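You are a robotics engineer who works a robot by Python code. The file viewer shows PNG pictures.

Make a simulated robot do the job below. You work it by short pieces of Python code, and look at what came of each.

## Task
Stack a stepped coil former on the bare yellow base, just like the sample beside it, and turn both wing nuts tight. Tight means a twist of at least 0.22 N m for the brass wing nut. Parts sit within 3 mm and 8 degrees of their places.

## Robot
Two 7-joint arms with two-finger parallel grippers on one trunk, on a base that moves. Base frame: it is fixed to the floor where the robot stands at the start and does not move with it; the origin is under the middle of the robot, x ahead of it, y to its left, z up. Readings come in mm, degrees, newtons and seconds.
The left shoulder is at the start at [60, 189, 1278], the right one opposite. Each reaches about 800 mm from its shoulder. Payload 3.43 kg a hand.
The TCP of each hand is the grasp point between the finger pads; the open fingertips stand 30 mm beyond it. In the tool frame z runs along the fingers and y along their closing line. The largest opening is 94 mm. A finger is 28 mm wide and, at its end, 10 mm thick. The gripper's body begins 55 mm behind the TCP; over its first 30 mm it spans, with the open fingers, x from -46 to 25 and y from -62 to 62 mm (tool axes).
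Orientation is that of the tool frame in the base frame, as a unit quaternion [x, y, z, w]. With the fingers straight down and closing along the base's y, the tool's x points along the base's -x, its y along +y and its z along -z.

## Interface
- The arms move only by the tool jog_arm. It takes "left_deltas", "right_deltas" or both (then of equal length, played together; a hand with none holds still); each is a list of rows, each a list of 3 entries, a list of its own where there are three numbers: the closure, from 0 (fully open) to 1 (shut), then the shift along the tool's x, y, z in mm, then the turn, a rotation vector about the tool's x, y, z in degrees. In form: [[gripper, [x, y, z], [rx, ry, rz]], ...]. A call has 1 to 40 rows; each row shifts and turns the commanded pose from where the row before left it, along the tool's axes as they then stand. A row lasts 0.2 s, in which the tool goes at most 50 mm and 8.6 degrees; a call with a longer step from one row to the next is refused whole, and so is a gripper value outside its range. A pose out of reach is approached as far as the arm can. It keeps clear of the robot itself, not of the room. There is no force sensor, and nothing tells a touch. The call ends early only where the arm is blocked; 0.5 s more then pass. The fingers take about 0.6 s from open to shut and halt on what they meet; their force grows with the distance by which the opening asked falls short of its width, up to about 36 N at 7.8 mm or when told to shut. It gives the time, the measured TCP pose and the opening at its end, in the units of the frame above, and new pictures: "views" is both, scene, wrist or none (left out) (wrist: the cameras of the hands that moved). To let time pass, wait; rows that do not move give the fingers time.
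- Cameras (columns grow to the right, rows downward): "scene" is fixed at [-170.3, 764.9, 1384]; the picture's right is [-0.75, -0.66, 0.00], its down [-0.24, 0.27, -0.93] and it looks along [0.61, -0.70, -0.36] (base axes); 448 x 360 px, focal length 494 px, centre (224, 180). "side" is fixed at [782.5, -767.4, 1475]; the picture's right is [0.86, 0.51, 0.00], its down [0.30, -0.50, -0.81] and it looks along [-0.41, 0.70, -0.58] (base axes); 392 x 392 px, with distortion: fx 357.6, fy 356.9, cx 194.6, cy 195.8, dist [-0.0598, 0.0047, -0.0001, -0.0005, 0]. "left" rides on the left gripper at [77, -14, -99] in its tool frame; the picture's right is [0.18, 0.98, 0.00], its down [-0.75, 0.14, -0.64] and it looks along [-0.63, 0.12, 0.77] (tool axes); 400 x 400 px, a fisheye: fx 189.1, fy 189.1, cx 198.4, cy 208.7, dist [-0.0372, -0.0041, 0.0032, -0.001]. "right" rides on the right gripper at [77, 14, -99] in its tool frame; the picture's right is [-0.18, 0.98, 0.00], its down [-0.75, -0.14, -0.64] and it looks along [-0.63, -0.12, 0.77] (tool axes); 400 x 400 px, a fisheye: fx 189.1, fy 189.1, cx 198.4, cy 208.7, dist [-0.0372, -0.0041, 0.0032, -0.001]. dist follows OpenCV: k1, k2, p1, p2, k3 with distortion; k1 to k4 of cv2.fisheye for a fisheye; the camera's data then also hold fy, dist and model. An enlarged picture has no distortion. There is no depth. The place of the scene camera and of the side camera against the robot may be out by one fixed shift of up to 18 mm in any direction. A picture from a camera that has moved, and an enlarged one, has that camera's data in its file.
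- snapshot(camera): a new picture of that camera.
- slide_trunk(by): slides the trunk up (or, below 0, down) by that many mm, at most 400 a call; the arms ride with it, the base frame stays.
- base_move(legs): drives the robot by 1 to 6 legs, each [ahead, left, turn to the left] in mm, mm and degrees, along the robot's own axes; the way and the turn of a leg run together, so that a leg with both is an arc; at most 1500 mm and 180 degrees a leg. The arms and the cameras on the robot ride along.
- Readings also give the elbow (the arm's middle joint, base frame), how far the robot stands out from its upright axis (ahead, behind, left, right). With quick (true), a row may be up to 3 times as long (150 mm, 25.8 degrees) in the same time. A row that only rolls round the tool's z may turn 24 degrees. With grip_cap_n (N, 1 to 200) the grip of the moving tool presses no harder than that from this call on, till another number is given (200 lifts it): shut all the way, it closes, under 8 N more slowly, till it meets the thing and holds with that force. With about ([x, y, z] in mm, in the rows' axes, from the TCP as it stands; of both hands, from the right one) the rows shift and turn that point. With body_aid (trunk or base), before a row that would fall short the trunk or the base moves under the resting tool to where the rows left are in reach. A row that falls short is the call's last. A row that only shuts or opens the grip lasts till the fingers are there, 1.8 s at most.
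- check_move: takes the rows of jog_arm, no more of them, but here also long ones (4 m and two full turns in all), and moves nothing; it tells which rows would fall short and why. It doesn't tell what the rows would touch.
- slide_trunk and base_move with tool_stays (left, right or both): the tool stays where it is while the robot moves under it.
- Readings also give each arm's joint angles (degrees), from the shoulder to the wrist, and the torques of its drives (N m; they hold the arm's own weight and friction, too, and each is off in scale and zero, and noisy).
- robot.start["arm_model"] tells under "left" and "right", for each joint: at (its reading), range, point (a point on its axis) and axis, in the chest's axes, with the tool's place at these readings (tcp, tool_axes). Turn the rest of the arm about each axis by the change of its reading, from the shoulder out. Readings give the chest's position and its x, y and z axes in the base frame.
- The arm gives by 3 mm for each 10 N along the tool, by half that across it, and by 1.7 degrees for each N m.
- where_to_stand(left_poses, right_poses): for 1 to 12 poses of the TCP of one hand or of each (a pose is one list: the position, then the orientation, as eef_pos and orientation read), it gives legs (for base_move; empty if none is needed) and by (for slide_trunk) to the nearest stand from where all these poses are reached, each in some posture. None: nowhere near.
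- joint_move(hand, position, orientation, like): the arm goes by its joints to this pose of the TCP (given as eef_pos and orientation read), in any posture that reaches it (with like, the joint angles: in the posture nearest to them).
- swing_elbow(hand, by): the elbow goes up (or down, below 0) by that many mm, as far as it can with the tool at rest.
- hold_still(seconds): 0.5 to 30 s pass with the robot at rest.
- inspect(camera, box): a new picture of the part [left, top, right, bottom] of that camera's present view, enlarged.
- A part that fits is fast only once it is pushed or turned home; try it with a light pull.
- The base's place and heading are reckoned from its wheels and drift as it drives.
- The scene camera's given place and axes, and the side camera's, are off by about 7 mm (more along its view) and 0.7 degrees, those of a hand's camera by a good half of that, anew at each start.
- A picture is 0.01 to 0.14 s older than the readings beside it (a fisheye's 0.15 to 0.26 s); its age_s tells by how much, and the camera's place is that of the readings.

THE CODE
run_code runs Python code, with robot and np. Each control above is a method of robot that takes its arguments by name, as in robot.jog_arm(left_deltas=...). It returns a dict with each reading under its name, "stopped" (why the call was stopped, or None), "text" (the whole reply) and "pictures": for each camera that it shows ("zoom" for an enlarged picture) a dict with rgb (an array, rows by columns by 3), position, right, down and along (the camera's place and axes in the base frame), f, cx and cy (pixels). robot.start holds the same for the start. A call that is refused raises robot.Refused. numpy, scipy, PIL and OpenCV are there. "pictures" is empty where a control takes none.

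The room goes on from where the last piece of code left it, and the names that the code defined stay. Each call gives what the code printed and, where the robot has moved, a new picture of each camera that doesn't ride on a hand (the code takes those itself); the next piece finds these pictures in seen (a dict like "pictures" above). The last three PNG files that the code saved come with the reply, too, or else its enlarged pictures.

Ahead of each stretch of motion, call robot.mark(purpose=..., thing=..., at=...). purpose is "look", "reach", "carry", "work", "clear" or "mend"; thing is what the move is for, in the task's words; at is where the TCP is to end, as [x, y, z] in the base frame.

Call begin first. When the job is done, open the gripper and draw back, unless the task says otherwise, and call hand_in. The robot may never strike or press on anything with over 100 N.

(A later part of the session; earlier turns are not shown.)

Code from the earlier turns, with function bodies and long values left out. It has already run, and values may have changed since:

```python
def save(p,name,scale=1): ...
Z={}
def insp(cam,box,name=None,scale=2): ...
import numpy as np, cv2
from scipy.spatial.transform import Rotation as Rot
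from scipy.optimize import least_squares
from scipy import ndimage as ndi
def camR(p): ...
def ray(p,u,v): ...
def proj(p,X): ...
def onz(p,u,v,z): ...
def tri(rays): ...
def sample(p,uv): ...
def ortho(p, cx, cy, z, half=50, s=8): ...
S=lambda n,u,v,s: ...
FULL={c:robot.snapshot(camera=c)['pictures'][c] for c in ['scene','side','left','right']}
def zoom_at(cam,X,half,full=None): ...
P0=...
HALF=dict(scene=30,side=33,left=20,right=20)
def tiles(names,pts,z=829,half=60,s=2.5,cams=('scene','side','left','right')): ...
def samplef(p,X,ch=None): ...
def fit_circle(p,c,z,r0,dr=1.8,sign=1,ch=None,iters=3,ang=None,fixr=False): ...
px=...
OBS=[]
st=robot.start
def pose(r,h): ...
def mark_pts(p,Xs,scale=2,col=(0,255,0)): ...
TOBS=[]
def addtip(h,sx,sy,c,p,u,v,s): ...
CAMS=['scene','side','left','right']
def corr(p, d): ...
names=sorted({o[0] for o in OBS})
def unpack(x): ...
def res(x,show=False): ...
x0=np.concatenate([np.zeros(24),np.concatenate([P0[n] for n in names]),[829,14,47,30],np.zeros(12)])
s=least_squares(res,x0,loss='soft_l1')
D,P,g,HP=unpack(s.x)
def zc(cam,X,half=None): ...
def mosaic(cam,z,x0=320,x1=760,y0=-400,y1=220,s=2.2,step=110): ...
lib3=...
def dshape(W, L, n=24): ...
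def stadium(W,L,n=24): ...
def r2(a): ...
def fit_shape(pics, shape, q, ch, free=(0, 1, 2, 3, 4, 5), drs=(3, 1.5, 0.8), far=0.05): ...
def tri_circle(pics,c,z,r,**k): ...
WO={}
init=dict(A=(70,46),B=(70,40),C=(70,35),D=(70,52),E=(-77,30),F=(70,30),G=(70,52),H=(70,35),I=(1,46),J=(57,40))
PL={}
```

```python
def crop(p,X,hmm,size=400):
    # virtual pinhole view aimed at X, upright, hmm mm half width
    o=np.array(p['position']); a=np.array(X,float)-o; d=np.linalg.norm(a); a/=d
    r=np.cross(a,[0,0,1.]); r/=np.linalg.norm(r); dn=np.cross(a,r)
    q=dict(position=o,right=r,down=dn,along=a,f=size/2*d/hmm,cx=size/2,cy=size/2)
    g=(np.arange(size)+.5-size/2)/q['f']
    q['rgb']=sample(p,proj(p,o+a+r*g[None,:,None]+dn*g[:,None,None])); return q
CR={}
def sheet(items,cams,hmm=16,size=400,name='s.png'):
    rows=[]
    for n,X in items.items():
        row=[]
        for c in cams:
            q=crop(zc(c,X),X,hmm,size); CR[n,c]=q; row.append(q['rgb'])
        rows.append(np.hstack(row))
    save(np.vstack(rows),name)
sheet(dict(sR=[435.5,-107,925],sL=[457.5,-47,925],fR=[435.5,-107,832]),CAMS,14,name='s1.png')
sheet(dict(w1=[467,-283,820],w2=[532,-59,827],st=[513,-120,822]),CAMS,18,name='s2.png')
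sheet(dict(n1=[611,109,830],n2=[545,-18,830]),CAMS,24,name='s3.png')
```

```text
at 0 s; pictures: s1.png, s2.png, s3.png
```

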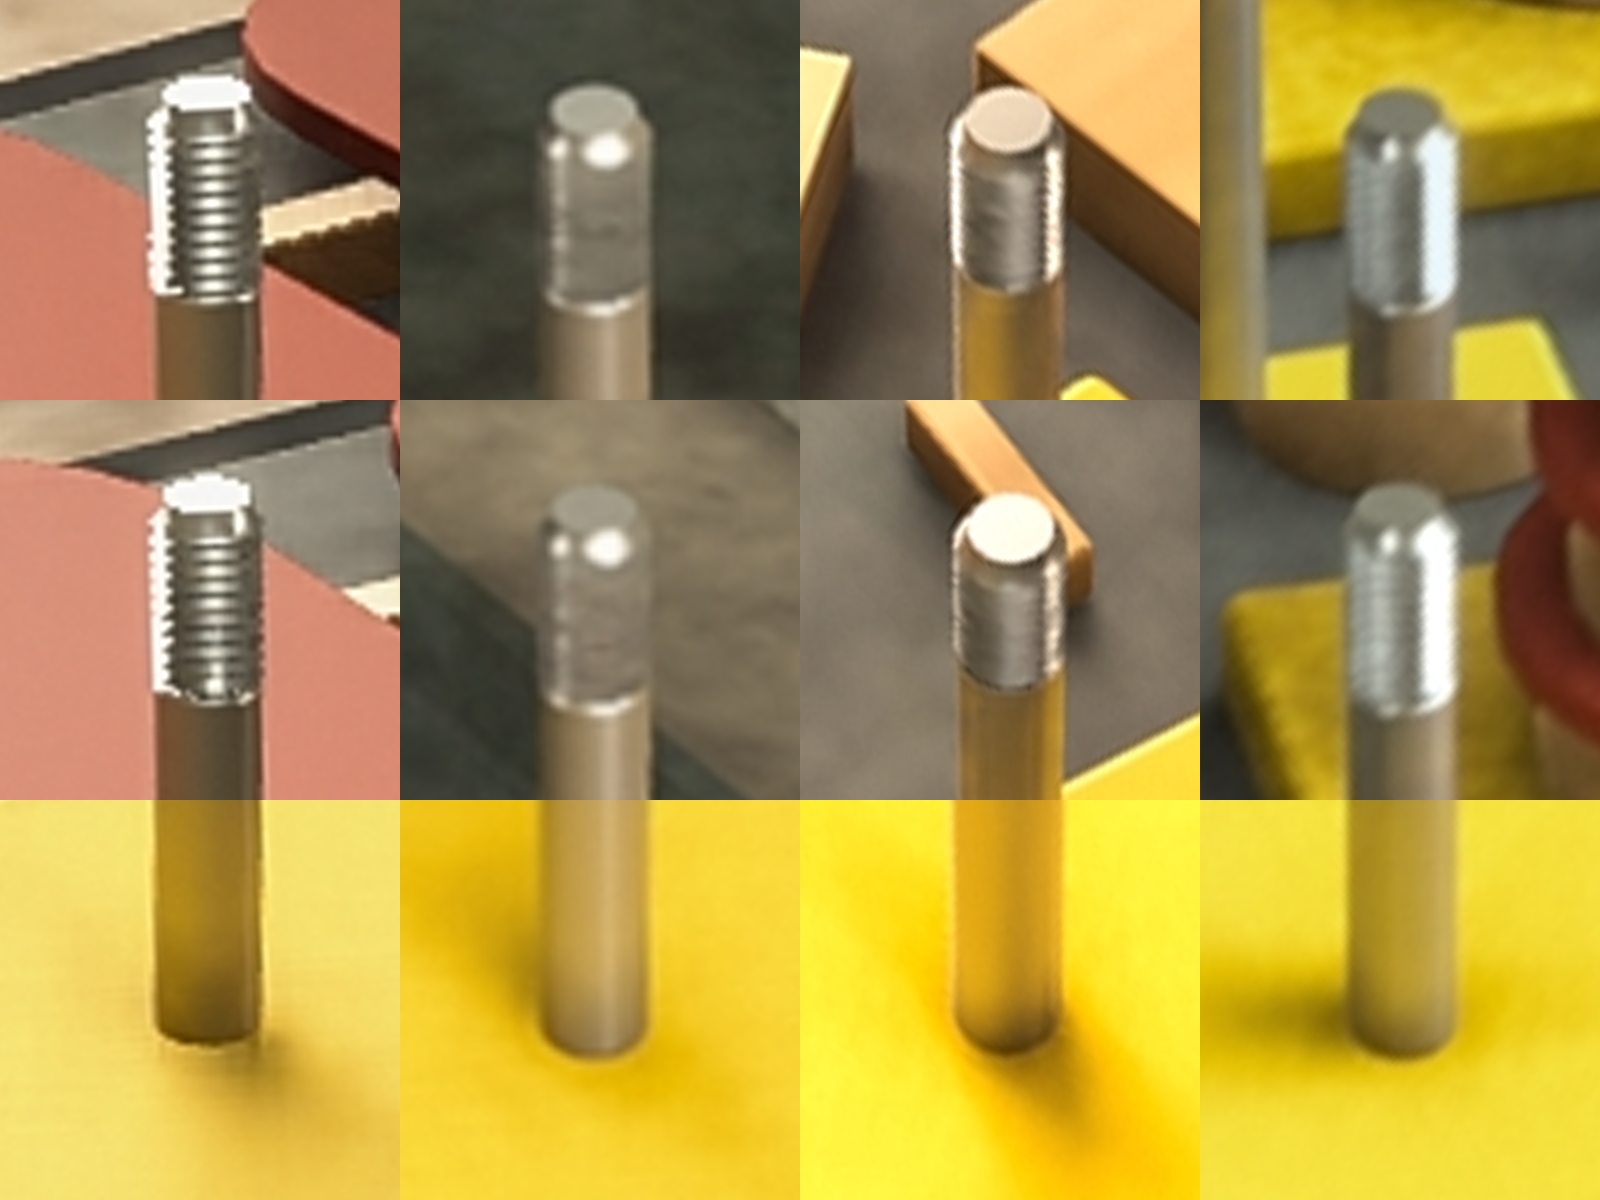

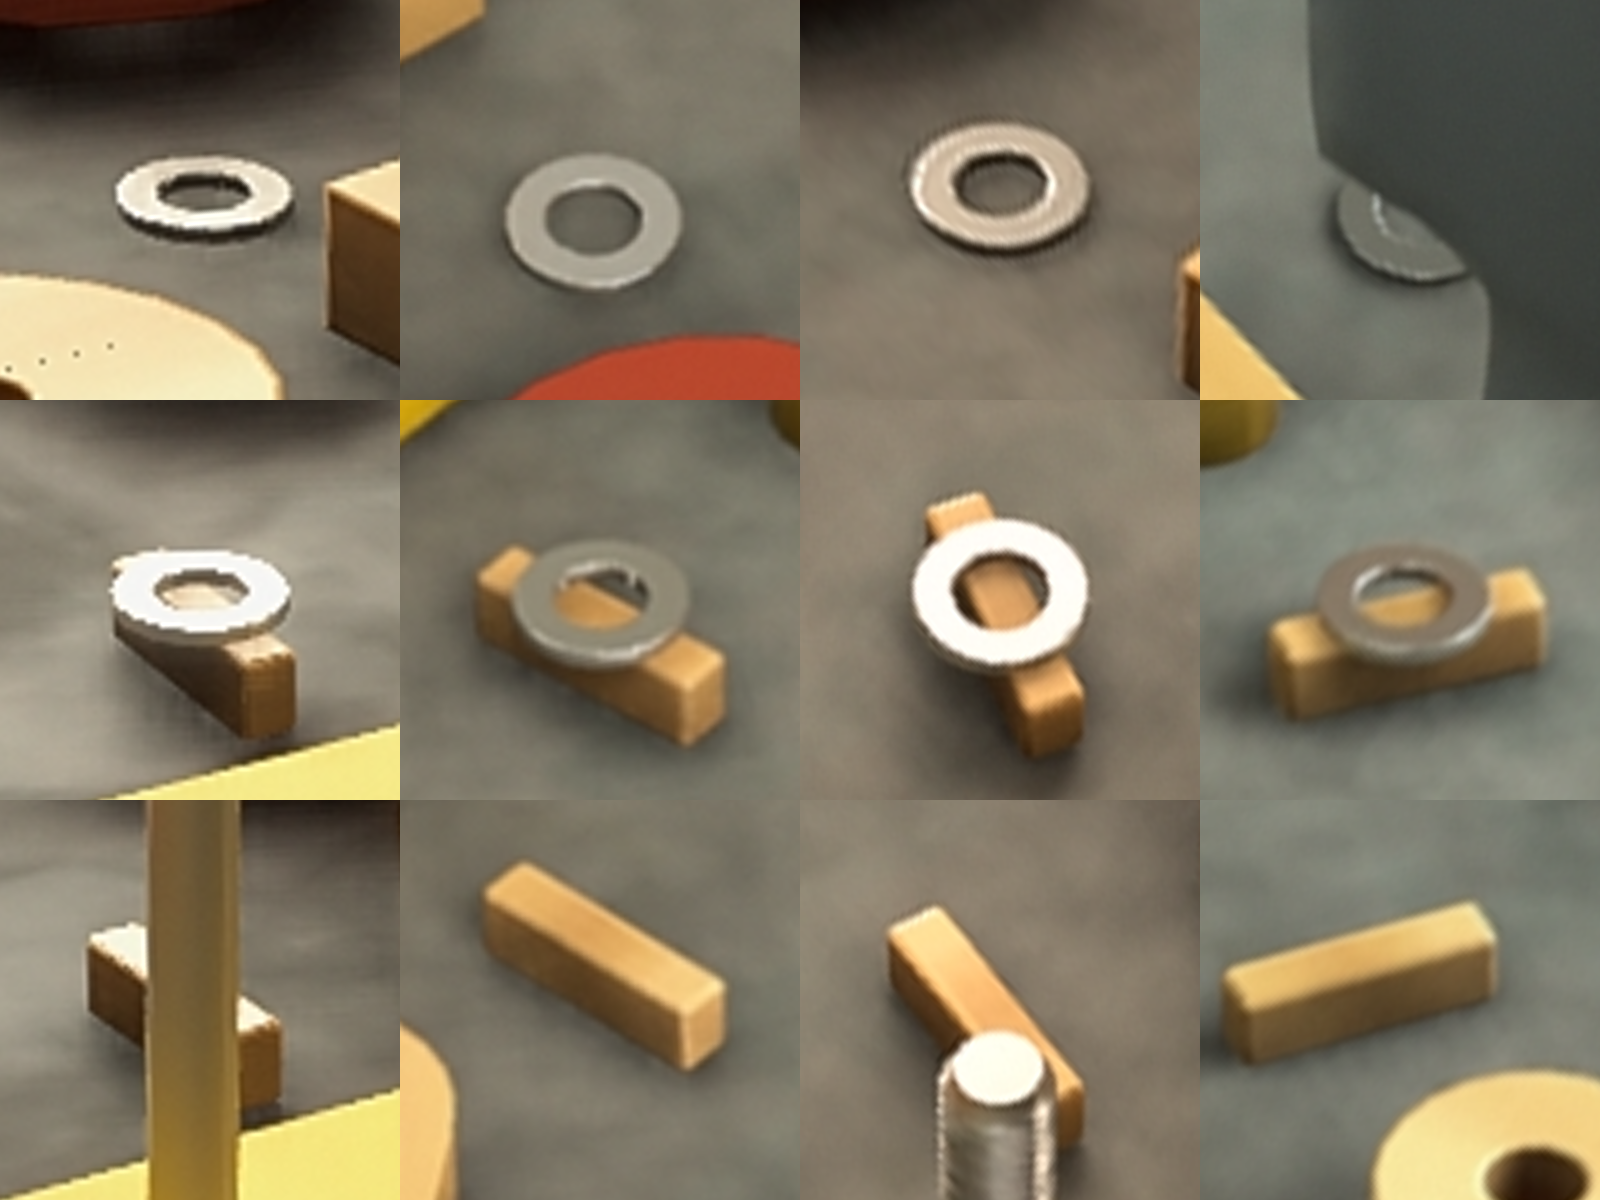

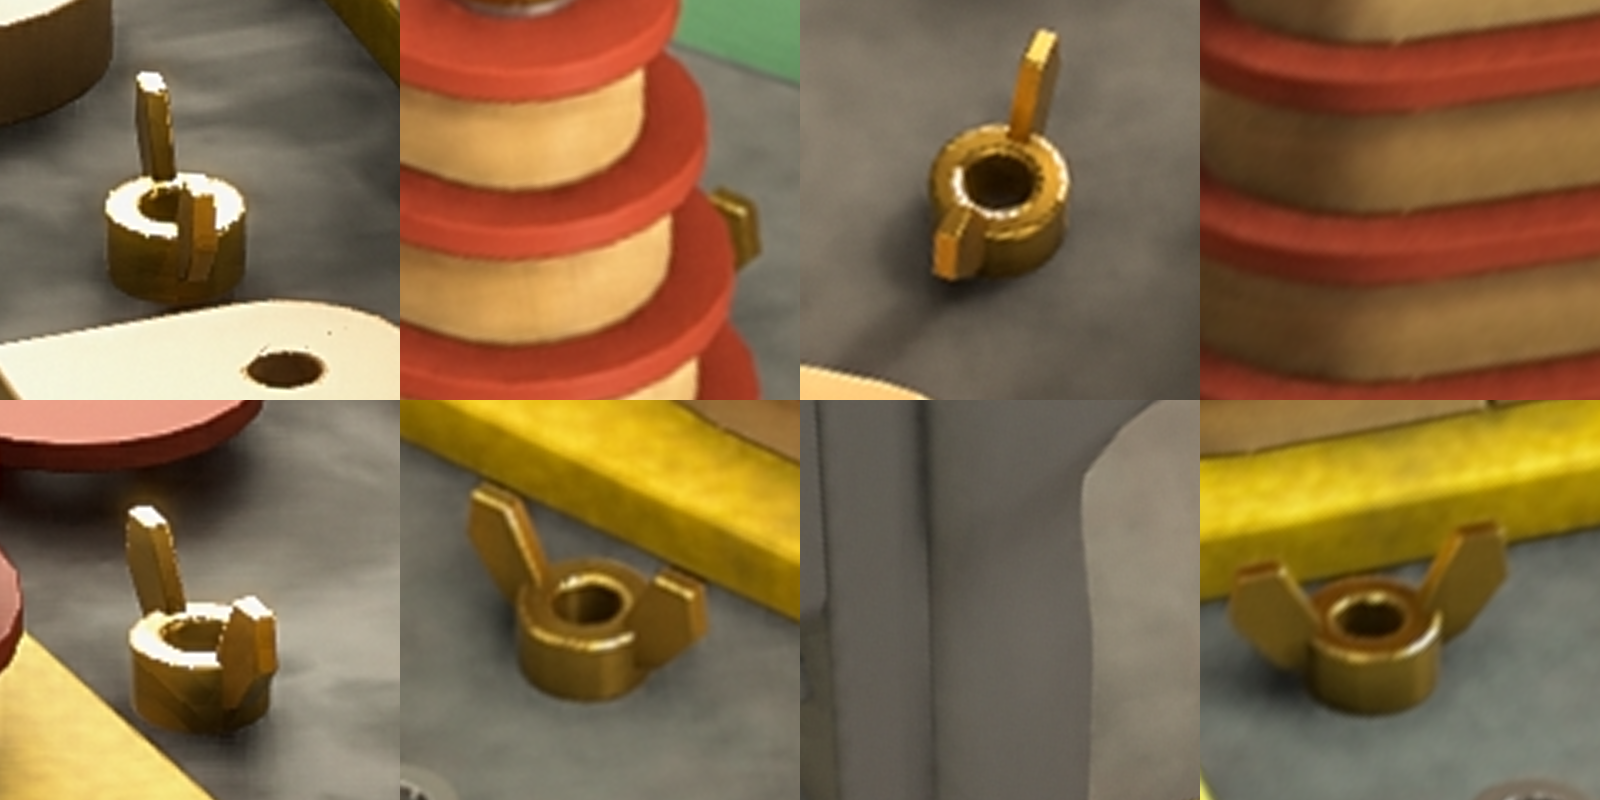

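```python
def T3(n,**k):
    X,e=tri([ray(CR[n,c],u%400,v%400) for c,(u,v) in k.items()]); print(n,X,np.array(e)); return X
sR=T3('sR',scene=(207,92),side=(594,110),left=(1008,120),right=(1400,113))
sL=T3('sL',scene=(207,493),side=(594,510),left=(1011,528),right=(1399,508))
fR=T3('fR',scene=(208,1022),side=(596,1026),left=(1007,1016),right=(1402,1023))
w1=T3('w1',scene=(204,192),side=(594,217),left=(1001,184))
w2=T3('w2',scene=(201,590),side=(602,598),left=(1000,590),right=(1404,596))
T3('st',side=(687,1009),left=(1000+0,1000)) if 0 else None
n1=T3('n1',scene=(175,205),left=(1000,180))
n2=T3('n2',scene=(200,635),side=(588,602),right=(1372,618))
a=T3('n2',scene=(146,516),side=(493,492),right=(1259,568)); b=T3('n2',scene=(250,606),side=(681,577),right=(1479,526)); print(np.degrees(np.arctan2(*(a-b)[1::-1])),np.linalg.norm(a-b))
a=T3('n1',scene=(151,80),left=(1043,44)); b=T3('n1',scene=(204,199),left=(946,258)); print(np.degrees(np.arctan2(*(a-b)[1::-1])),np.linalg.norm(a-b))
print(np.linalg.norm(sL-sR),np.degrees(np.arctan2(*(sL-sR)[1::-1])))
sheet(dict(sm=[585,30,885]),['scene','side'],62,800,name='s1.png')
sheet(dict(sma=[556,42,930],smb=[616,20,930]),['scene','side','right'],24,500,name='s2.png')
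sheet(dict(A=[370,-245,826],pl=[545,-355,826]),['scene','side','left'],30,500,name='s3.png')
```

```text
sR [ 435.22 -107.57  932.97] [0.09 0.09 0.07 0.15]
sL [457.19 -47.6  932.94] [0.14 0.12 0.15 0.13]
fR [ 435.28 -107.41  830.01] [0.2  0.17 0.27 0.18]
w1 [ 467.67 -284.96  819.94] [0.11 0.05 0.07]
w2 [532.3  -59.41 827.69] [0.08 0.04 0.14 0.17]
n1 [616.22 108.49 826.98] [0.09 0.09]
n2 [542.67 -15.45 827.05] [0.02 0.1  0.09]
n2 [534.05  -9.25 840.63] [10.82  5.59  5.69]
n2 [550.89 -20.99 833.86] [10.85  5.56  5.79]
145.12284917394348 21.617126963534105
n1 [628.79 101.88 836.83] [0.07 0.07]
n1 [599.31 117.12 837.03] [0.9 0.9]
-27.34136917252946 33.18796701181488
63.869311767917 69.87980664228941
at 0 s; pictures: s1.png, s2.png, s3.png
```

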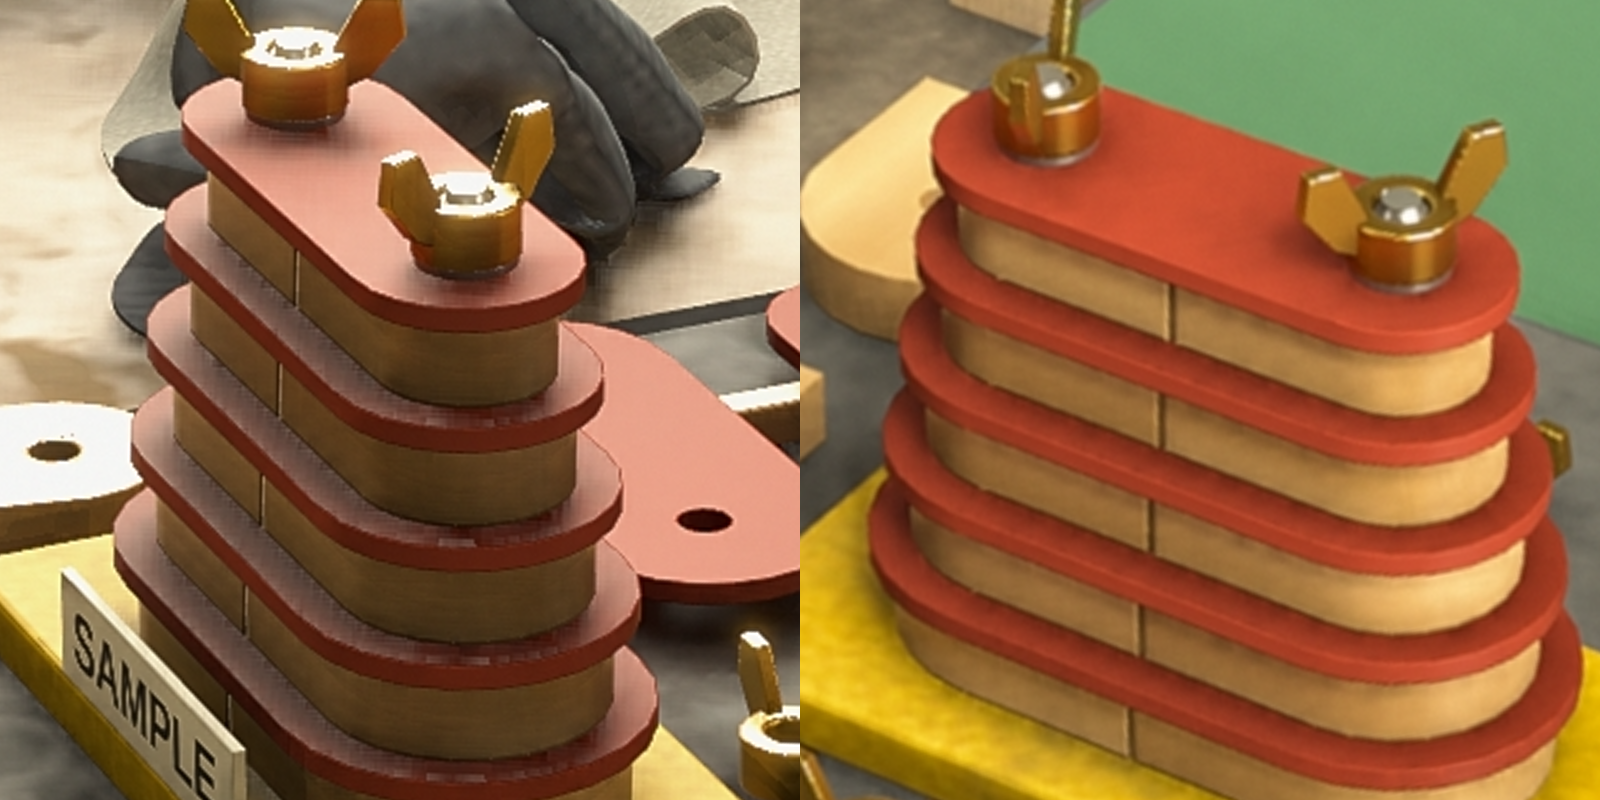

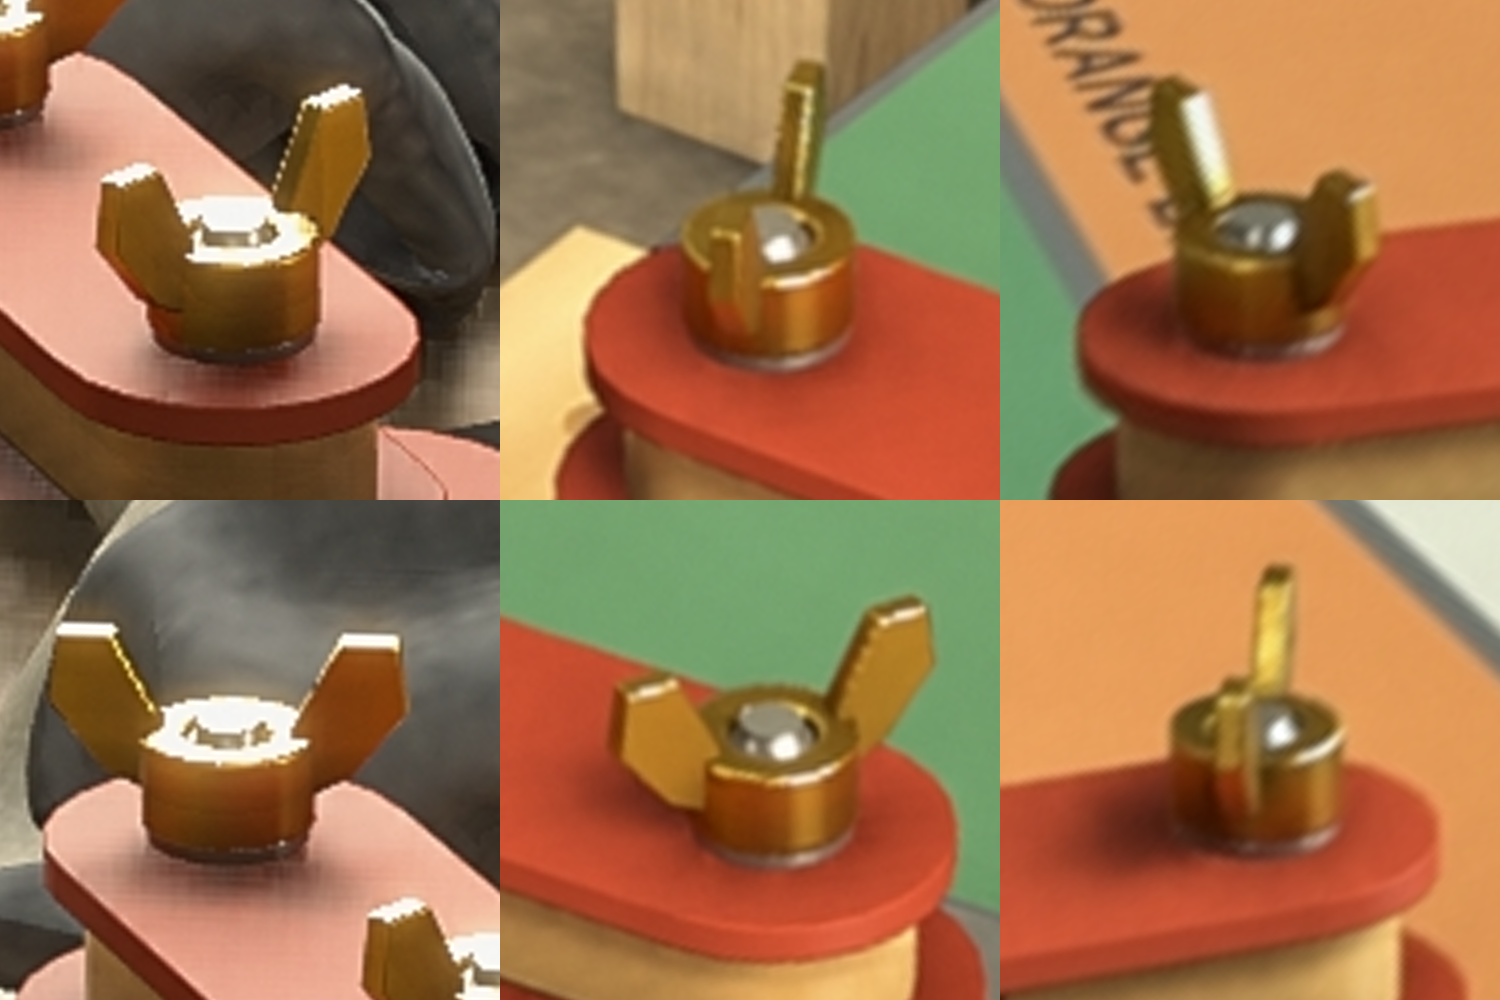

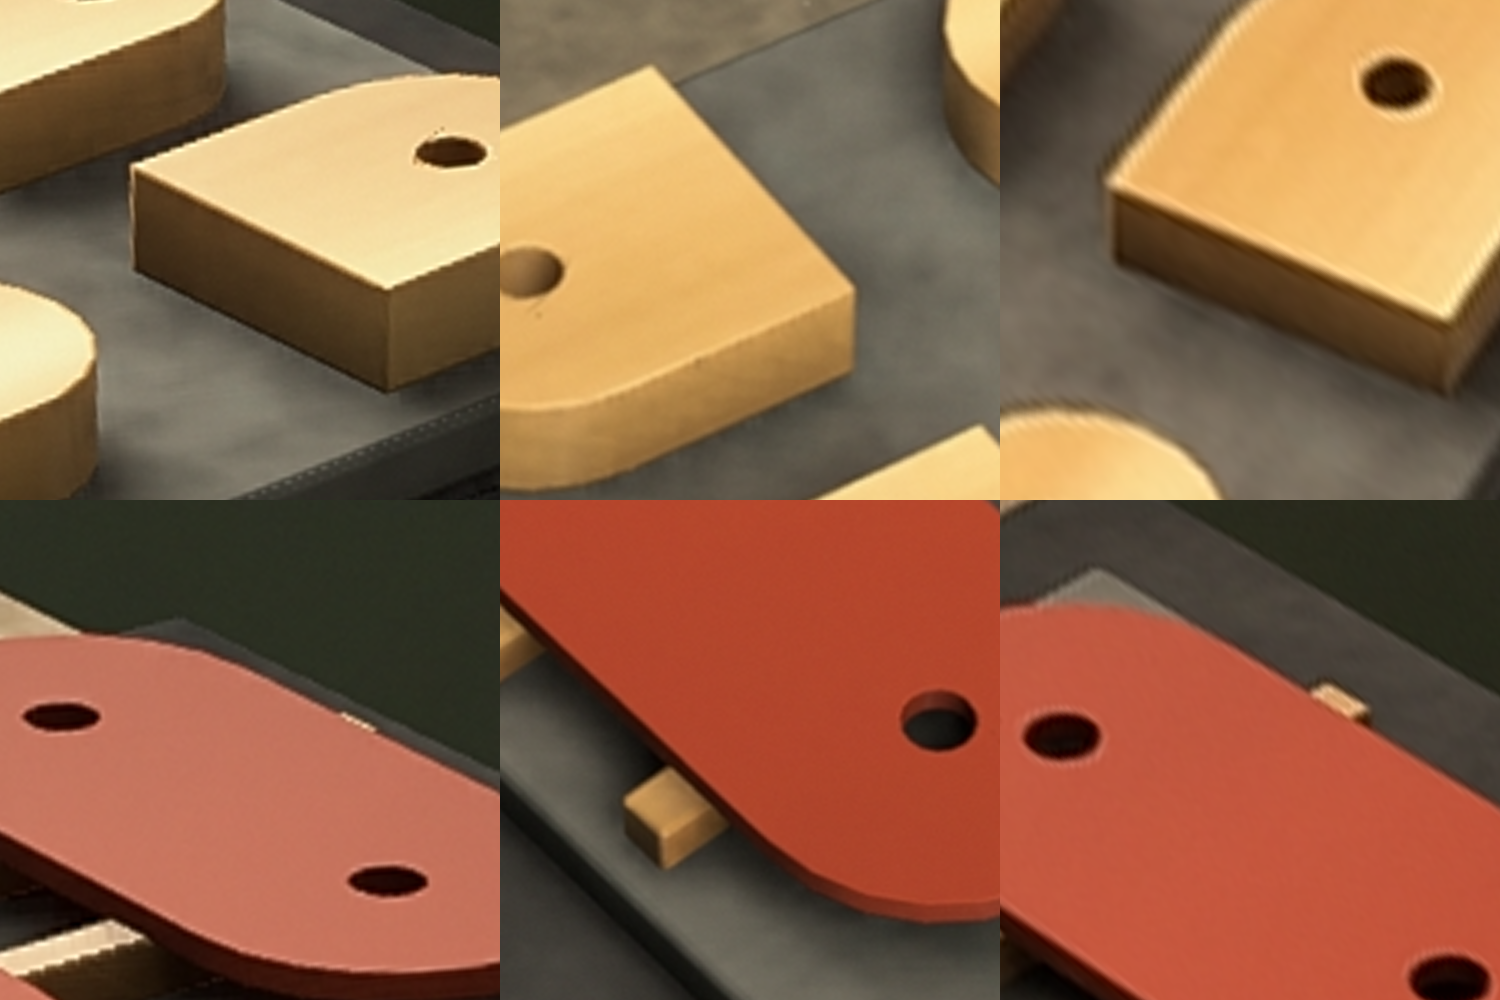

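```python
def toolray(h,p,c,u,v,s):
    o,d=ray(corr(p,D[c]),u/s,v/s); t,R=pose(st,h); return R.T@(o-t),R.T@d
for nm,a,b in [('box corner',(765,140),(518,230)),('rail corner',(572,197),(245,328)),('box inner',(661,124),(425,194)),('finger step',(476,527),(230,666)),('screw1',(598,133),(277,255)),('screw2',(637,113),(377,199))]:
    X,e=tri([toolray('left',Z['f1'],'side',*a,2.5),toolray('right',Z['f3'],'side',*b,2.5)]); print(nm,X,np.array(e))
o,d=toolray('right',Z['f3'],'side',667,148,2.5); print('box far corner',o+d*(-46-o[0])/d[0])
a=T3('n2',scene=(146,516),side=(681,577),right=(1479,526)); b=T3('n2',scene=(250,606),side=(493,492),right=(1259,568)); print(np.degrees(np.arctan2(*(a-b)[1::-1])),np.linalg.norm(a-b))
def T5(n,**k):
    X,e=tri([ray(CR[n,c],u%500,v%500) for c,(u,v) in k.items()]); print(n,X,np.array(e)); return X
sa=T5('sma',scene=(232,212),side=(771,218),right=(1256,214)); sb=T5('smb',scene=(226,712),side=(776,716))
def draw(p,polys,scale=1,col=(0,255,255)):
    im=cv2.resize(np.ascontiguousarray(p['rgb']).astype(np.uint8),None,fx=scale,fy=scale,interpolation=cv2.INTER_CUBIC)
    for X in polys:
        for u,v in proj(p,X)*scale:
            if 0<=u<im.shape[1] and 0<=v<im.shape[0]: cv2.circle(im,(int(u),int(v)),1,col,-1)
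    return im
def shp(shape,q):
    pts,_=shape(q[4],q[5]); return np.c_[pts@r2(q[3]).T+q[:2],np.full(len(pts),q[2])]
c=(sa+sb)/2; polys=[]
for i in range(5):
    polys.append(shp(stadium,np.array([c[0],c[1],830.1+18*(i+1),-20,60-6*i,64])))
    polys.append(shp(stadium,np.array([c[0],c[1],830.1+18*i,-20,52-6*i,64])))
save(np.hstack([draw(crop(zc(k,[*c[:2],880],40),[*c[:2],880],78,800),polys) for k in ['scene','side']]),'s1.png')
```

```text
box corner [-45.08 -14.3  -60.59] [0.08 0.08]
rail corner [-22.79 -46.43 -54.87] [0.55 0.55]
box inner [-25.19 -14.41 -60.83] [0.15 0.15]
finger step [-15.02 -61.38   0.24] [0.27 0.27]
screw1 [-23.86 -39.02 -63.9 ] [0.88 0.88]
screw2 [-23.45 -21.16 -63.52] [0.67 0.67]
box far corner [-46.    13.31 -60.53]
n2 [555.57 -19.72 837.2 ] [0.15 0.11 0.1 ]
n2 [529.53 -10.44 837.24] [0.33 0.33 0.13]
-19.612236920277542 27.64191349590527
sma [557.63  42.85 933.39] [0.31 0.22 0.4 ]
smb [618.32  21.01 933.54] [0.02 0.02]
at 0 s; pictures: s1.png
```

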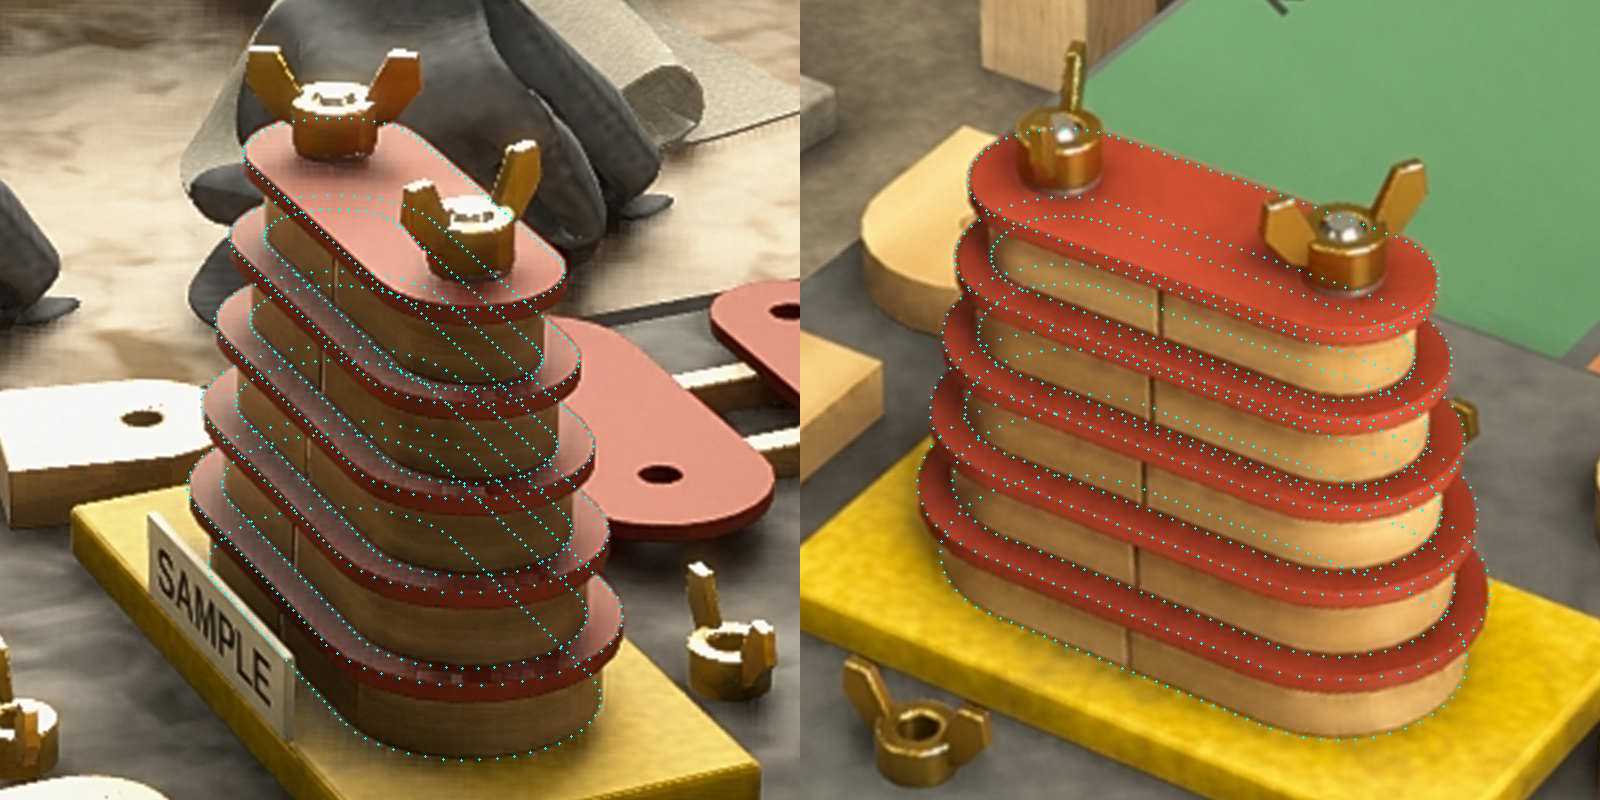

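```python
lib4=r'''
AM=robot.start['arm_model']
def fk(h,q):
    m=AM[h]; R=np.eye(3); t=np.zeros(3); pts=[]
    for i in range(7):
        a=np.array(m['axis'][i]); a=a/np.linalg.norm(a); p=np.array(m['point'][i])
        pts.append(R@p+t)
        Ri=Rot.from_rotvec(a*np.radians(q[i]-m['at'][i])).as_matrix()
        t=t+R@(p-Ri@p); R=R@Ri
    return R@np.array(m['tcp'])+t, R@np.array(m['tool_axes']).T, np.array(pts)
def ik(h,t,R,chest,hd,q0=None):
    C=Rot.from_euler('z',hd,degrees=True).as_matrix(); tl=C.T@(np.array(t)-chest); Rl=C.T@R
    lo,hi=np.array(AM[h]['range']).T; mid=(lo+hi)/2
    if q0 is None: q0=np.array([0,40,30,70,0,30,0.])
    def f(q):
        a,b,_=fk(h,q); return np.r_[a-tl,300*Rot.from_matrix(b@Rl.T).as_rotvec(),1.0*((q-mid)/(hi-lo)*2)**3]
    s=least_squares(f,np.clip(q0,lo+1,hi-1),bounds=(lo,hi)); return s.x,float(np.linalg.norm(s.fun[:6]))
def toolR(a,tilt=0):
    # a: heading (deg) of the tool's +x (camera side); tilt>0 raises the camera side over the fingertips
    x=np.array([np.cos(np.radians(a)),np.sin(np.radians(a)),0]); z=np.array([0,0,-1.]); y=np.cross(z,x)
    c,s=np.cos(np.radians(tilt)),np.sin(np.radians(tilt))
    return np.stack([x*c-z*s,y,z*c+x*s],1)
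'''
open('lib4.py','w').write(lib4); exec(lib4)
M=(sL+sR)/2; ev=np.array([np.cos(np.radians(-20)),np.sin(np.radians(-20)),0]); eu=np.array([-ev[1],ev[0],0])
def study(chest,hd,jobs):
    for n,h,xy,z,a,tl in jobs:
        best=min((ik(h,[xy[0],xy[1],z],toolR(a,tl),np.array(chest),hd,np.array([0,40,30,70,0,30,j7])) for j7 in (-100,0,100)),key=lambda s:round(s[1]))
        print(n.ljust(8),h[0],a,tl,np.round(best[0]).astype(int),round(best[1],1))
jobs=[('D','right',P['D'],852,70,33),('sR','right',sR,862,70,33),('sR hi','right',sR,975,70,33),
('G','left',P['G'],852,70,33),('sL','left',sL,862,250,33),('sL hi','left',sL,975,250,33),
('A','right',P['A'],852,70,0),('A','right',P['A'],852,250,0),('I','left',P['I'],852,181,0),('I hi','left',P['I'],1000,181,0),('J','left',P['J'],852,238,0),('J hi','left',P['J'],1000,238,0),
('p3','right',PL['p3'],857,160,0),('p2','right',PL['p2'],857,160,0),('pl','right',M,975,250,0),('pl','right',M,975,70,0),('nutL','left',sL,975,160,0),('nutR','right',sR,975,160,0)]
for chest,hd in [([*(M-400*ev-20*eu)[:2],1178],-20),([100,0,1150],0)]:
    print(chest,hd); study(chest,hd,jobs)
```

```text
[np.float64(63.491882962851165), np.float64(40.43036713066271), 1178] -20
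D        r 70 33 [   5   35   63   57 -126  -42 -141] 0.0
sR       r 70 33 [ -11   25   69   66 -109  -35 -144] 0.0
sR hi    r 70 33 [ -11   18   42   96 -115  -36 -137] 0.0
G        l 70 33 [ -8  47  29 102 -79  33  -4] 0.0
sL       l 250 33 [  -4   25   69   68 -113  -36 -147] 0.0
sL hi    l 250 33 [  -4   18   42   97 -119  -38 -140] 0.0
A        r 70 0 [   1   61   -8  127 -164    0 -107] 0.5
A        r 250 0 [  1  37  34 102   0   6 -91] 0.0
I        l 181 0 [ 8 69  5 67  0 39 13] 0.0
I hi     l 181 0 [ 8 52  1 74  0 52 13] 0.0
J        l 238 0 [-1 78  1 52  0 49 79] 0.0
J hi     l 238 0 [ -1  64 -12  72   0  55  79] 11.6
p3       r 160 0 [-29  90 -12  45   0  55  29] 14.5
p2       r 160 0 [ 0 69  5 66  0 40  0] 0.0
pl       r 250 0 [-31  36   9 104   0  31 -59] 0.0
pl       r 70 0 [-31  36   9 104   0  31 121] 0.0
nutL     l 160 0 [-22  31  13 110   0  27  22] 0.0
nutR     r 160 0 [-27  33  11 107   0  29  27] 0.0
[100, 0, 1150] 0
D        r 70 33 [  28   14   72   84 -113  -36 -162] 0.0
sR       r 70 33 [   6    5   76   93  -86  -32 -169] 0.0
sR hi    r 70 33 [   6    0   45  120 -100  -32 -152] 0.0
G        l 70 33 [-24  46  22 105 -75  34 -13] 0.0
sL       l 250 33 [-21  47  19 103  75  34  20] 0.0
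sL hi    l 250 33 [-21  31  12 112  58  40  41] 0.0
A        r 70 0 [  23    6   65  109 -132    0 -140] 0.0
A        r 250 0 [ 23  17  51 118   0  -6 -92] 0.0
I        l 181 0 [-10  70   2  61   0  46  11] 0.0
I hi     l 181 0 [-10  58 -12  77   0  55  11] 12.1
J        l 238 0 [-19  84 -12  52   0  55  77] 3.3
J hi     l 238 0 [-19  62 -12  71   0  55  77] 30.1
p3       r 160 0 [-14  61   6  76   0  37  34] 0.0
p2       r 160 0 [21 48 13 98  0 21 -1] 0.0
pl       r 250 0 [-21  16  20 120   0  24 -49] 0.0
pl       r 70 0 [-21  16  20 120   0  24 131] 0.0
nutL     l 160 0 [-39  30   9 108   0  33  19] 0.0
nutR     r 160 0 [-16  12  23 122   0  23  36] 0.0
at 0 s; pictures: none, as the robot has not moved
```

```python
def hv(a): return np.array([np.cos(np.radians(a)),np.sin(np.radians(a)),0])
def vu(X): d=np.array([X[0]-M[0],X[1]-M[1],0]); return np.array([d@ev,d@eu])
def study(chest,hd,jobs):
    out=[]
    for n,h,xy,z,a,tl in jobs:
        sh=np.array(chest)+Rot.from_euler('z',hd,degrees=True).apply([59,189 if h=='left' else -189,0])
        az=np.degrees(np.arctan2(xy[1]-sh[1],xy[0]-sh[0])); j1=(az-hd)*(1 if h=='left' else -1); j7=(a-az)%360-180
        q,e=ik(h,[xy[0],xy[1],z],toolR(a,0),np.array(chest),hd,np.array([j1,40,20,90,0,30,j7*(1 if h=='left' else -1)]))
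        for t in np.arange(6,tl+1,6): q,e=ik(h,[xy[0],xy[1],z],toolR(a,t),np.array(chest),hd,q)
        print(n.ljust(8),h[0],a,tl,np.round(q).astype(int),round(e,1))
jobs=[('D','right',P['D'],865,70,30),('sR','right',sR,865,70,30),('sR hi','right',sR,975,70,30),
('G','left',P['G'],865,70,30),('sL','left',sL,865,250,30),('sL hi','left',sL,975,250,30),
('A','right',P['A'],852,250,0),('I','left',P['I']+14*hv(1),852,181,0),('I hi','left',P['I'],920,181,0),('J','left',P['J']+28*hv(58),852,238,0),('J hi','left',P['J']+28*hv(58),920,238,0),
('p3','left',PL['p3'],857,160,0),('p1','right',PL['p1'],857,160,0),('p1hi','right',PL['p1'],920,160,0),('n2','right',n2,860,160,0),('n2hi','right',n2,980,160,0),('nutL','left',sL,975,160,0),('nutR','right',sR,975,160,0)]
for z in (1200,1240):
    chest=[*(M-375*ev-95*eu)[:2],z]; print(np.round(chest)); study(chest,-20,jobs)
p=insp('scene',[150,230,448,360],'legs',2); p=insp('side',[50,230,260,392],'legs2',2)
```

```text
[  61.  -39. 1200.]
D        r 70 30 [-8 51 26 93 81 30 20] 0.0
sR       r 70 30 [-25  34  57  75  88  27  30] 0.0
sR hi    r 70 30 [-25  29  27 105  80  27  39] 0.0
G        l 70 30 [  8  32  56  88 -90  30  -9] 0.0
sL       l 250 30 [ 7 44 34 99 79 30  4] 0.0
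sL hi    l 250 30 [  7  28  25 114  62  34  24] 0.0
A        r 250 0 [-14  38  40 100   1   2 -78] 0.0
I        l 181 0 [17 74  5 62  0 40  4] 0.0
I hi     l 181 0 [17 61  5 73  0 40  4] 0.0
J        l 238 0 [10 79  2 54  0 45 68] 0.0
J hi     l 238 0 [10 69  2 61  0 49 68] 0.0
p3       l 160 0 [-3 68  7 72  0 33  3] 0.0
p1       r 160 0 [-24  77   2  56   0  45  24] 0.0
p1hi     r 160 0 [-24  68   2  62   0  48  24] 0.0
n2       r 160 0 [-44  78   2  54   0  46  44] 0.0
n2hi     r 160 0 [-44  63   0  63   0  54  44] 0.0
nutL     l 160 0 [-11  24  25 114   0  18  11] 0.0
nutR     r 160 0 [-38  39  10 102   0  29  38] 0.0
[  61.  -39. 1240.]
D        r 70 30 [-8 54 35 82 81 30 19] 0.0
sR       r 70 30 [-25  41  60  66  91  27  27] 0.0
sR hi    r 70 30 [-25  31  38  95  86  27  33] 0.0
G        l 70 30 [  8  38  60  79 -93  30  -6] 0.0
sL       l 250 30 [ 7 49 40 90 81 30  2] 0.0
sL hi    l 250 30 [  7  34  28 109  69  32  16] 0.0
A        r 250 0 [-14  44  43  93 -37   0 -39] 0.0
I        l 181 0 [17 81  4 56  0 39  4] 0.0
I hi     l 181 0 [17 67  6 70  0 38  4] 0.0
J        l 238 0 [10 86  1 47  0 45 68] 0.0
J hi     l 238 0 [10 74  2 57  0 46 68] 0.0
p3       l 160 0 [-3 74  7 67  0 32  3] 0.0
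p1       r 160 0 [-24  85   2  49   0  44  24] 0.0
p1hi     r 160 0 [-24  74   2  58   0  46  24] 0.0
n2       r 160 0 [-44  86   1  48   0  46  44] 0.0
n2hi     r 160 0 [-44  67   1  61   0  51  44] 0.0
nutL     l 160 0 [-11  28  29 109   0  13  11] 0.0
nutR     r 160 0 [-38  44  12 100   0  24  38] 0.0
at 0 s; pictures: legs.png, legs2.png
```

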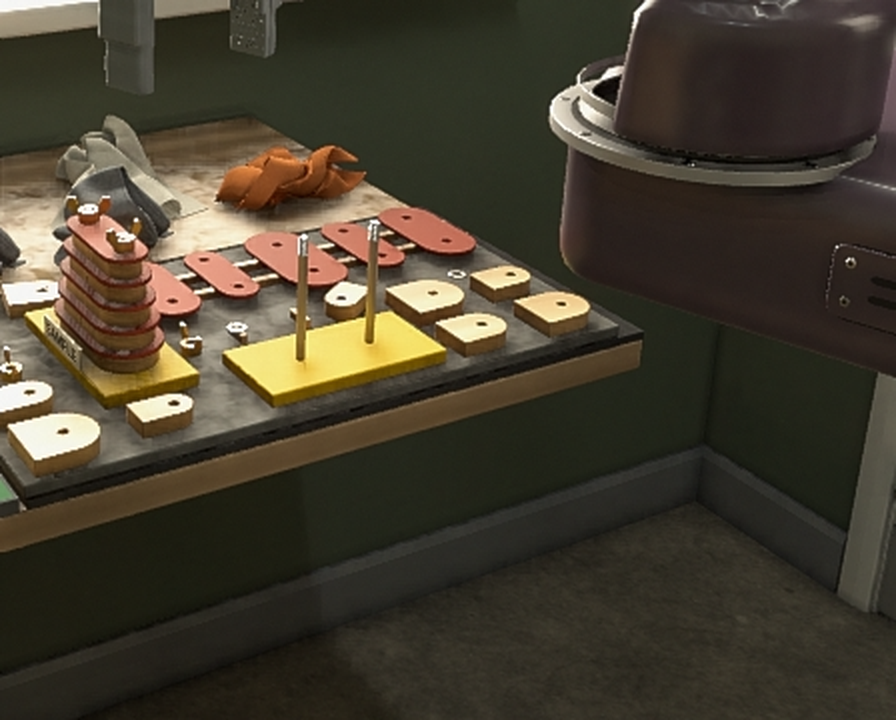

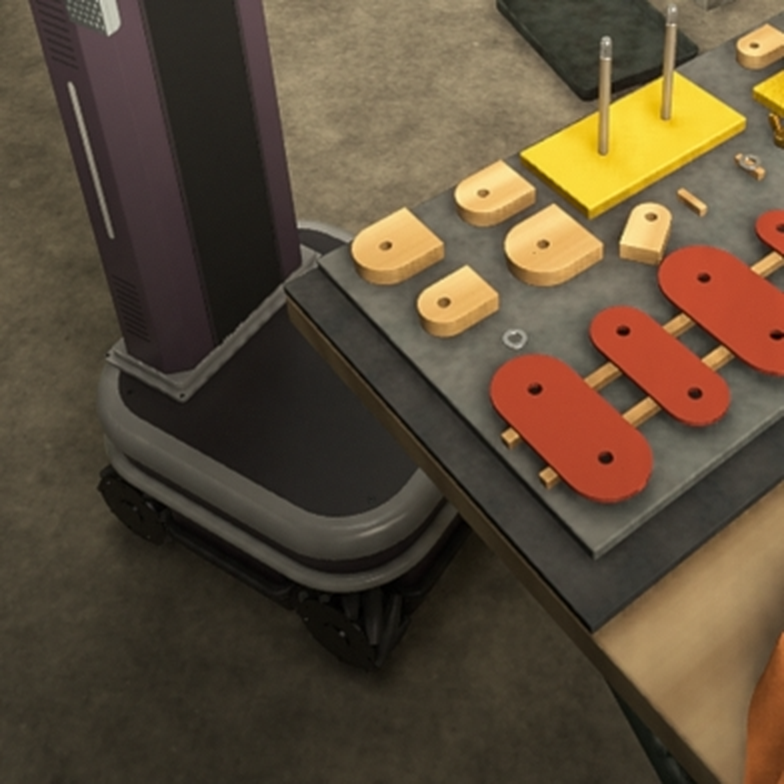

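```python
LOG=[]
def show(r):
    print('t',r['time_s'],'stopped',r['stopped'],'base',r['robot x, y, heading'],'chest',r['chest position'])
    for h in ('left','right'): print(' ',h,r[h+'_eef_pos'],r[h+'_orientation'],'gap',r[h+'_finger_gap'],'q',r[h+'_joint angles'],'tq',r[h+'_joint torques'])
robot.mark(purpose='reach',thing='widest wood half',at=[451,-202,866])
r=robot.base_move(legs=[[66,-32,-20]]); show(r); LOG.append(r)
r=robot.slide_trunk(by=-85); show(r); LOG.append(r); print(r['text']); cur=r
```

```text
t 1.9 stopped None base [56.7, -44.5, -19.8] chest [59.7, -45.1, 1277.3]
  left [473.6, -29.4, 1151.9] [0.172, 0.985, 0.001, -0.001] gap 94.0 q [-5.8, 11.4, 17.0, 115.7, 0.0, 36.0, 5.8] tq [0.12, -8.66, -7.45, -3.45, 0.01, 0.0, -0.01]
  right [178.5, -577.5, 1105.7] [0.172, 0.985, 0.002, -0.001] gap 93.8 q [49.3, 3.2, 51.9, 85.5, 0.0, 39.5, -49.3] tq [0.35, -10.46, -9.27, -4.2, 0.05, 0.07, 0.06]
t 3.5 stopped None base [56.7, -44.4, -19.8] chest [59.5, -44.4, 1193.0]
  left [473.0, -28.7, 1068.8] [0.172, 0.985, 0.0, 0.0] gap 94.0 q [-5.9, 11.3, 17.0, 115.5, 0.0, 36.1, 5.9] tq [0.14, -7.86, -7.31, -3.7, 0.02, -0.1, -0.04]
  right [178.8, -576.6, 1021.8] [0.172, 0.985, 0.002, -0.001] gap 93.8 q [49.4, 3.1, 51.9, 85.3, 0.0, 39.7, -49.3] tq [0.43, -9.68, -9.04, -4.72, 0.06, -0.04, 0.06]
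time_s: 3.5
left_eef_pos: [473.0, -28.7, 1068.8]
left_orientation: [0.172, 0.985, 0.0, 0.0]
left_finger_gap: 94.0
left_joint angles: [-5.9, 11.3, 17.0, 115.5, 0.0, 36.1, 5.9]
left_joint torques: [0.14, -7.86, -7.31, -3.7, 0.02, -0.1, -0.04]
left_elbow: [300.2, 53.7, 1471.8]
right_eef_pos: [178.8, -576.6, 1021.8]
right_orientation: [0.172, 0.985, 0.002, -0.001]
right_finger_gap: 93.8
right_joint angles: [49.4, 3.1, 51.9, 85.3, 0.0, 39.7, -49.3]
right_joint torques: [0.43, -9.68, -9.04, -4.72, 0.06, -0.04, 0.06]
right_elbow: [106.6, -389.1, 1413.9]
trunk travel left (down, up): [-765.0, 225.0]
robot x, y, heading: [56.7, -44.4, -19.8]
stands out: [430.0, 258.0, 260.0, 523.0]
chest position: [59.5, -44.4, 1193.0]
chest axes: [[0.9402, -0.3405, -0.0008], [0.3405, 0.9402, 0.0007], [0.0005, -0.0009, 1.0]]
at 4 s; pictures: scene, side
```

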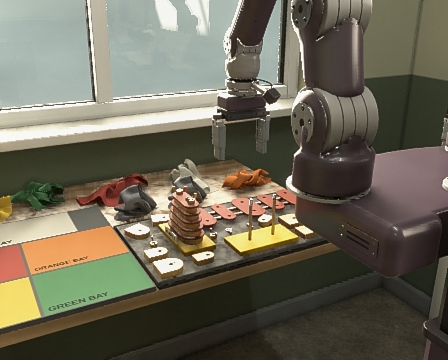

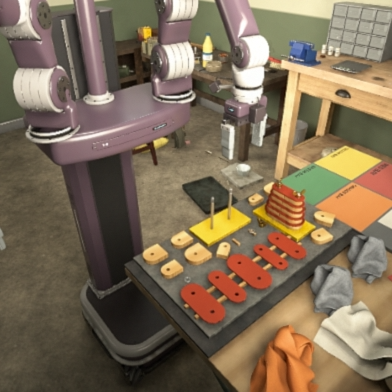

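```python
lib5=r'''
def setpose(p,R,t):
    q=dict(p); q['position']=np.array(t,float); q['right'],q['down'],q['along']=np.array(R).T; return q
def T4(R,t):
    A=np.eye(4); A[:3,:3]=R; A[:3,3]=t; return A
def se(d): return T4(Rot.from_rotvec(np.radians(d[3:])).as_matrix(),d[:3])
def ise(A): return np.r_[A[:3,3],np.degrees(Rot.from_matrix(A[:3,:3]).as_rotvec())]
inv=np.linalg.inv
def camT(p): return T4(camR(p),p['position'])
class View:
    def __init__(s,cam,T=None):
        s.cam=cam; s.raw=robot.snapshot(camera=cam)['pictures'][cam]; s.G=camT(s.raw); s.obs=[]
        s.T=T if T is not None else (FIX[cam] if cam in FIX else WR[cam]@s.G@se(D[cam]))
    @property
    def full(s): return s.at(s.raw)
    def at(s,p): return setpose(p,s.T[:3,:3],s.T[:3,3])
    def zoom(s,X,half=None):
        return s.at(zoom_at(s.cam,X,half or HALF[s.cam],s.full))
    def crop(s,X,hmm,size=400):
        d=np.linalg.norm(np.array(X)-s.T[:3,3]); half=max(hmm/d*s.raw['f']*1.25,12)
        return crop(s.zoom(X,half),X,hmm,size)
    def sees(s,X,maxang=62):
        v=np.array(X)-s.T[:3,3]; return v@s.T[:3,2]/np.linalg.norm(v)>np.cos(np.radians(maxang))
def hole_obs(v,n,dr=2.0,search=0):
    X,r,ch=LM[n]; p=v.zoom(X,max(12,(r+search+5)/np.linalg.norm(X-v.T[:3,3])*v.raw['f']*1.3)); c=X[:2].copy()
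    if search:
        S=4; half=search+r+3; g=(np.arange(int(2*half*S))+.5)/S-half
        G=samplef(p,np.stack(np.broadcast_arrays(X[0]+g[:,None],X[1]+g[None,:],X[2]),-1),ch)
        k=np.arange(-int((r+2.5)*S),int((r+2.5)*S)+1)/S; rr=np.hypot(k[:,None],k[None,:]); tm=(rr>r).astype(np.float32)
        m=cv2.matchTemplate(G.astype(np.float32),tm,cv2.TM_CCOEFF_NORMED); i,j=np.unravel_index(m.argmax(),m.shape)
        if m.max()<.7: return None
        c=X[:2]+[g[i+len(k)//2],g[j+len(k)//2]]; dr=1.2
    Y,rr,e=fit_circle(p,c,X[2],r,dr=dr,ch=ch)
    if abs(rr-r)>.3 or e>.13: return None
    o,d=ray(p,*proj(p,Y)); return v.T[:3,:3].T@d
def locate(v,search=5,names=None,prior=(1.5,.25),quiet=False):
    T0=v.T.copy(); obs=[]
    for n in (names or LM):
        if n in LM and v.sees(LM[n][0]) and np.linalg.norm(LM[n][0]-v.T[:3,3])<520:
            try: d=hole_obs(v,n,search=search)
            except Exception as ex: d=None
            if d is not None: obs.append((n,d))
    def f(x):
        T=T0@se(x); r=[np.cross(LM[n][0]-T[:3,3],T[:3,:3]@d)/.08 for n,d in obs]
        return np.concatenate(r+[x[:3]/prior[0],x[3:]/prior[1]])
    s=least_squares(f,np.zeros(6),loss='soft_l1')
    e=np.linalg.norm(s.fun[:-6].reshape(-1,3),axis=1)*.08
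    if len(e) and e.max()>.5:
        obs=[o for o,k in zip(obs,e) if k<.5]; s=least_squares(f,s.x,loss='soft_l1'); e=np.linalg.norm(s.fun[:-6].reshape(-1,3),axis=1)*.08
    v.T=T0@se(s.x); v.obs=obs
    if not quiet: print(v.cam,'located: d',s.x,' '.join('%s:%.2f'%(o[0],k) for o,k in zip(obs,e)))
    return v
'''
open('lib5.py','w').write(lib5); exec(lib5)
FIX={c:camT(corr(FULL[c],D[c])) for c in ('scene','side')}
WR={'left':np.eye(4),'right':np.eye(4)}
LM={n:(P[n].copy(),4.45,[.3,.4,.3]) for n in P}
for n,q in PL.items():
    if n=='p3': q[:4]=[631.45,-67.2,830.2,-19.96]
    for s_,k in ((-1,'a'),(1,'b')): LM[n+k]=(q[:3]+s_*31.92*hv(q[3]),4.55,[1,0,0])
for c in ('scene','side'): print(View(c).G[:3,3])
V={}
for h in ('left','right'):
    v=View(h); V[h]=v; locate(v,search=9,prior=(6,1)); locate(v,search=2,prior=(6,1)); save(v.raw,h+'.png',2)
    t,R=pose(cur,h); print('cam in tool',ise(inv(T4(R,t))@v.G),'start',ise(inv(T4(*pose(st,h)[::-1]))@camT(FULL[h])))
    print('W',ise(v.T@inv(v.G@se(D[h]))))
```

```text
[-170.3  764.9 1384. ]
[ 782.5 -767.4 1475. ]
left located: d [ 0.22  0.72 -0.38  0.15  0.15 -0.27] A:0.09 B:0.02 C:0.07 D:0.04 E:0.07 F:0.03 G:0.03 H:0.02 J:0.03 p3a:0.06 p3b:0.10 p5a:0.02 p5b:0.02 p4a:0.11 p2a:0.04 p2b:0.11
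left located: d [-0.01 -0.   -0.02 -0.    0.   -0.  ] A:0.09 B:0.01 C:0.06 D:0.04 E:0.08 F:0.03 G:0.03 H:0.01 J:0.06 p3a:0.05 p3b:0.09 p5a:0.02 p5b:0.01 p4a:0.12 p2a:0.05 p2b:0.07
cam in tool [ 78.7  -14.64 -98.8  -33.34 -27.68  76.15] start [  77.8   -16.2  -100.9   -33.18  -27.61   76.02]
W [-2.92 -2.72  1.84 -0.04  0.16  0.31]
right located: d [ 1.97  0.61  1.76 -0.08  0.09  0.03] A:0.00 C:0.00
right located: d [ 0.   -0.03  0.05 -0.01  0.   -0.01] A:0.00 C:0.00
cam in tool [ 78.18  13.95 -99.04 -28.78 -35.18  96.08] start [ 77.3   12.1  -98.58 -28.83 -34.91  96.1 ]
W [ 4.33  1.34 -0.98  0.03 -0.12  0.05]
at 4 s; pictures: left.png, right.png
```

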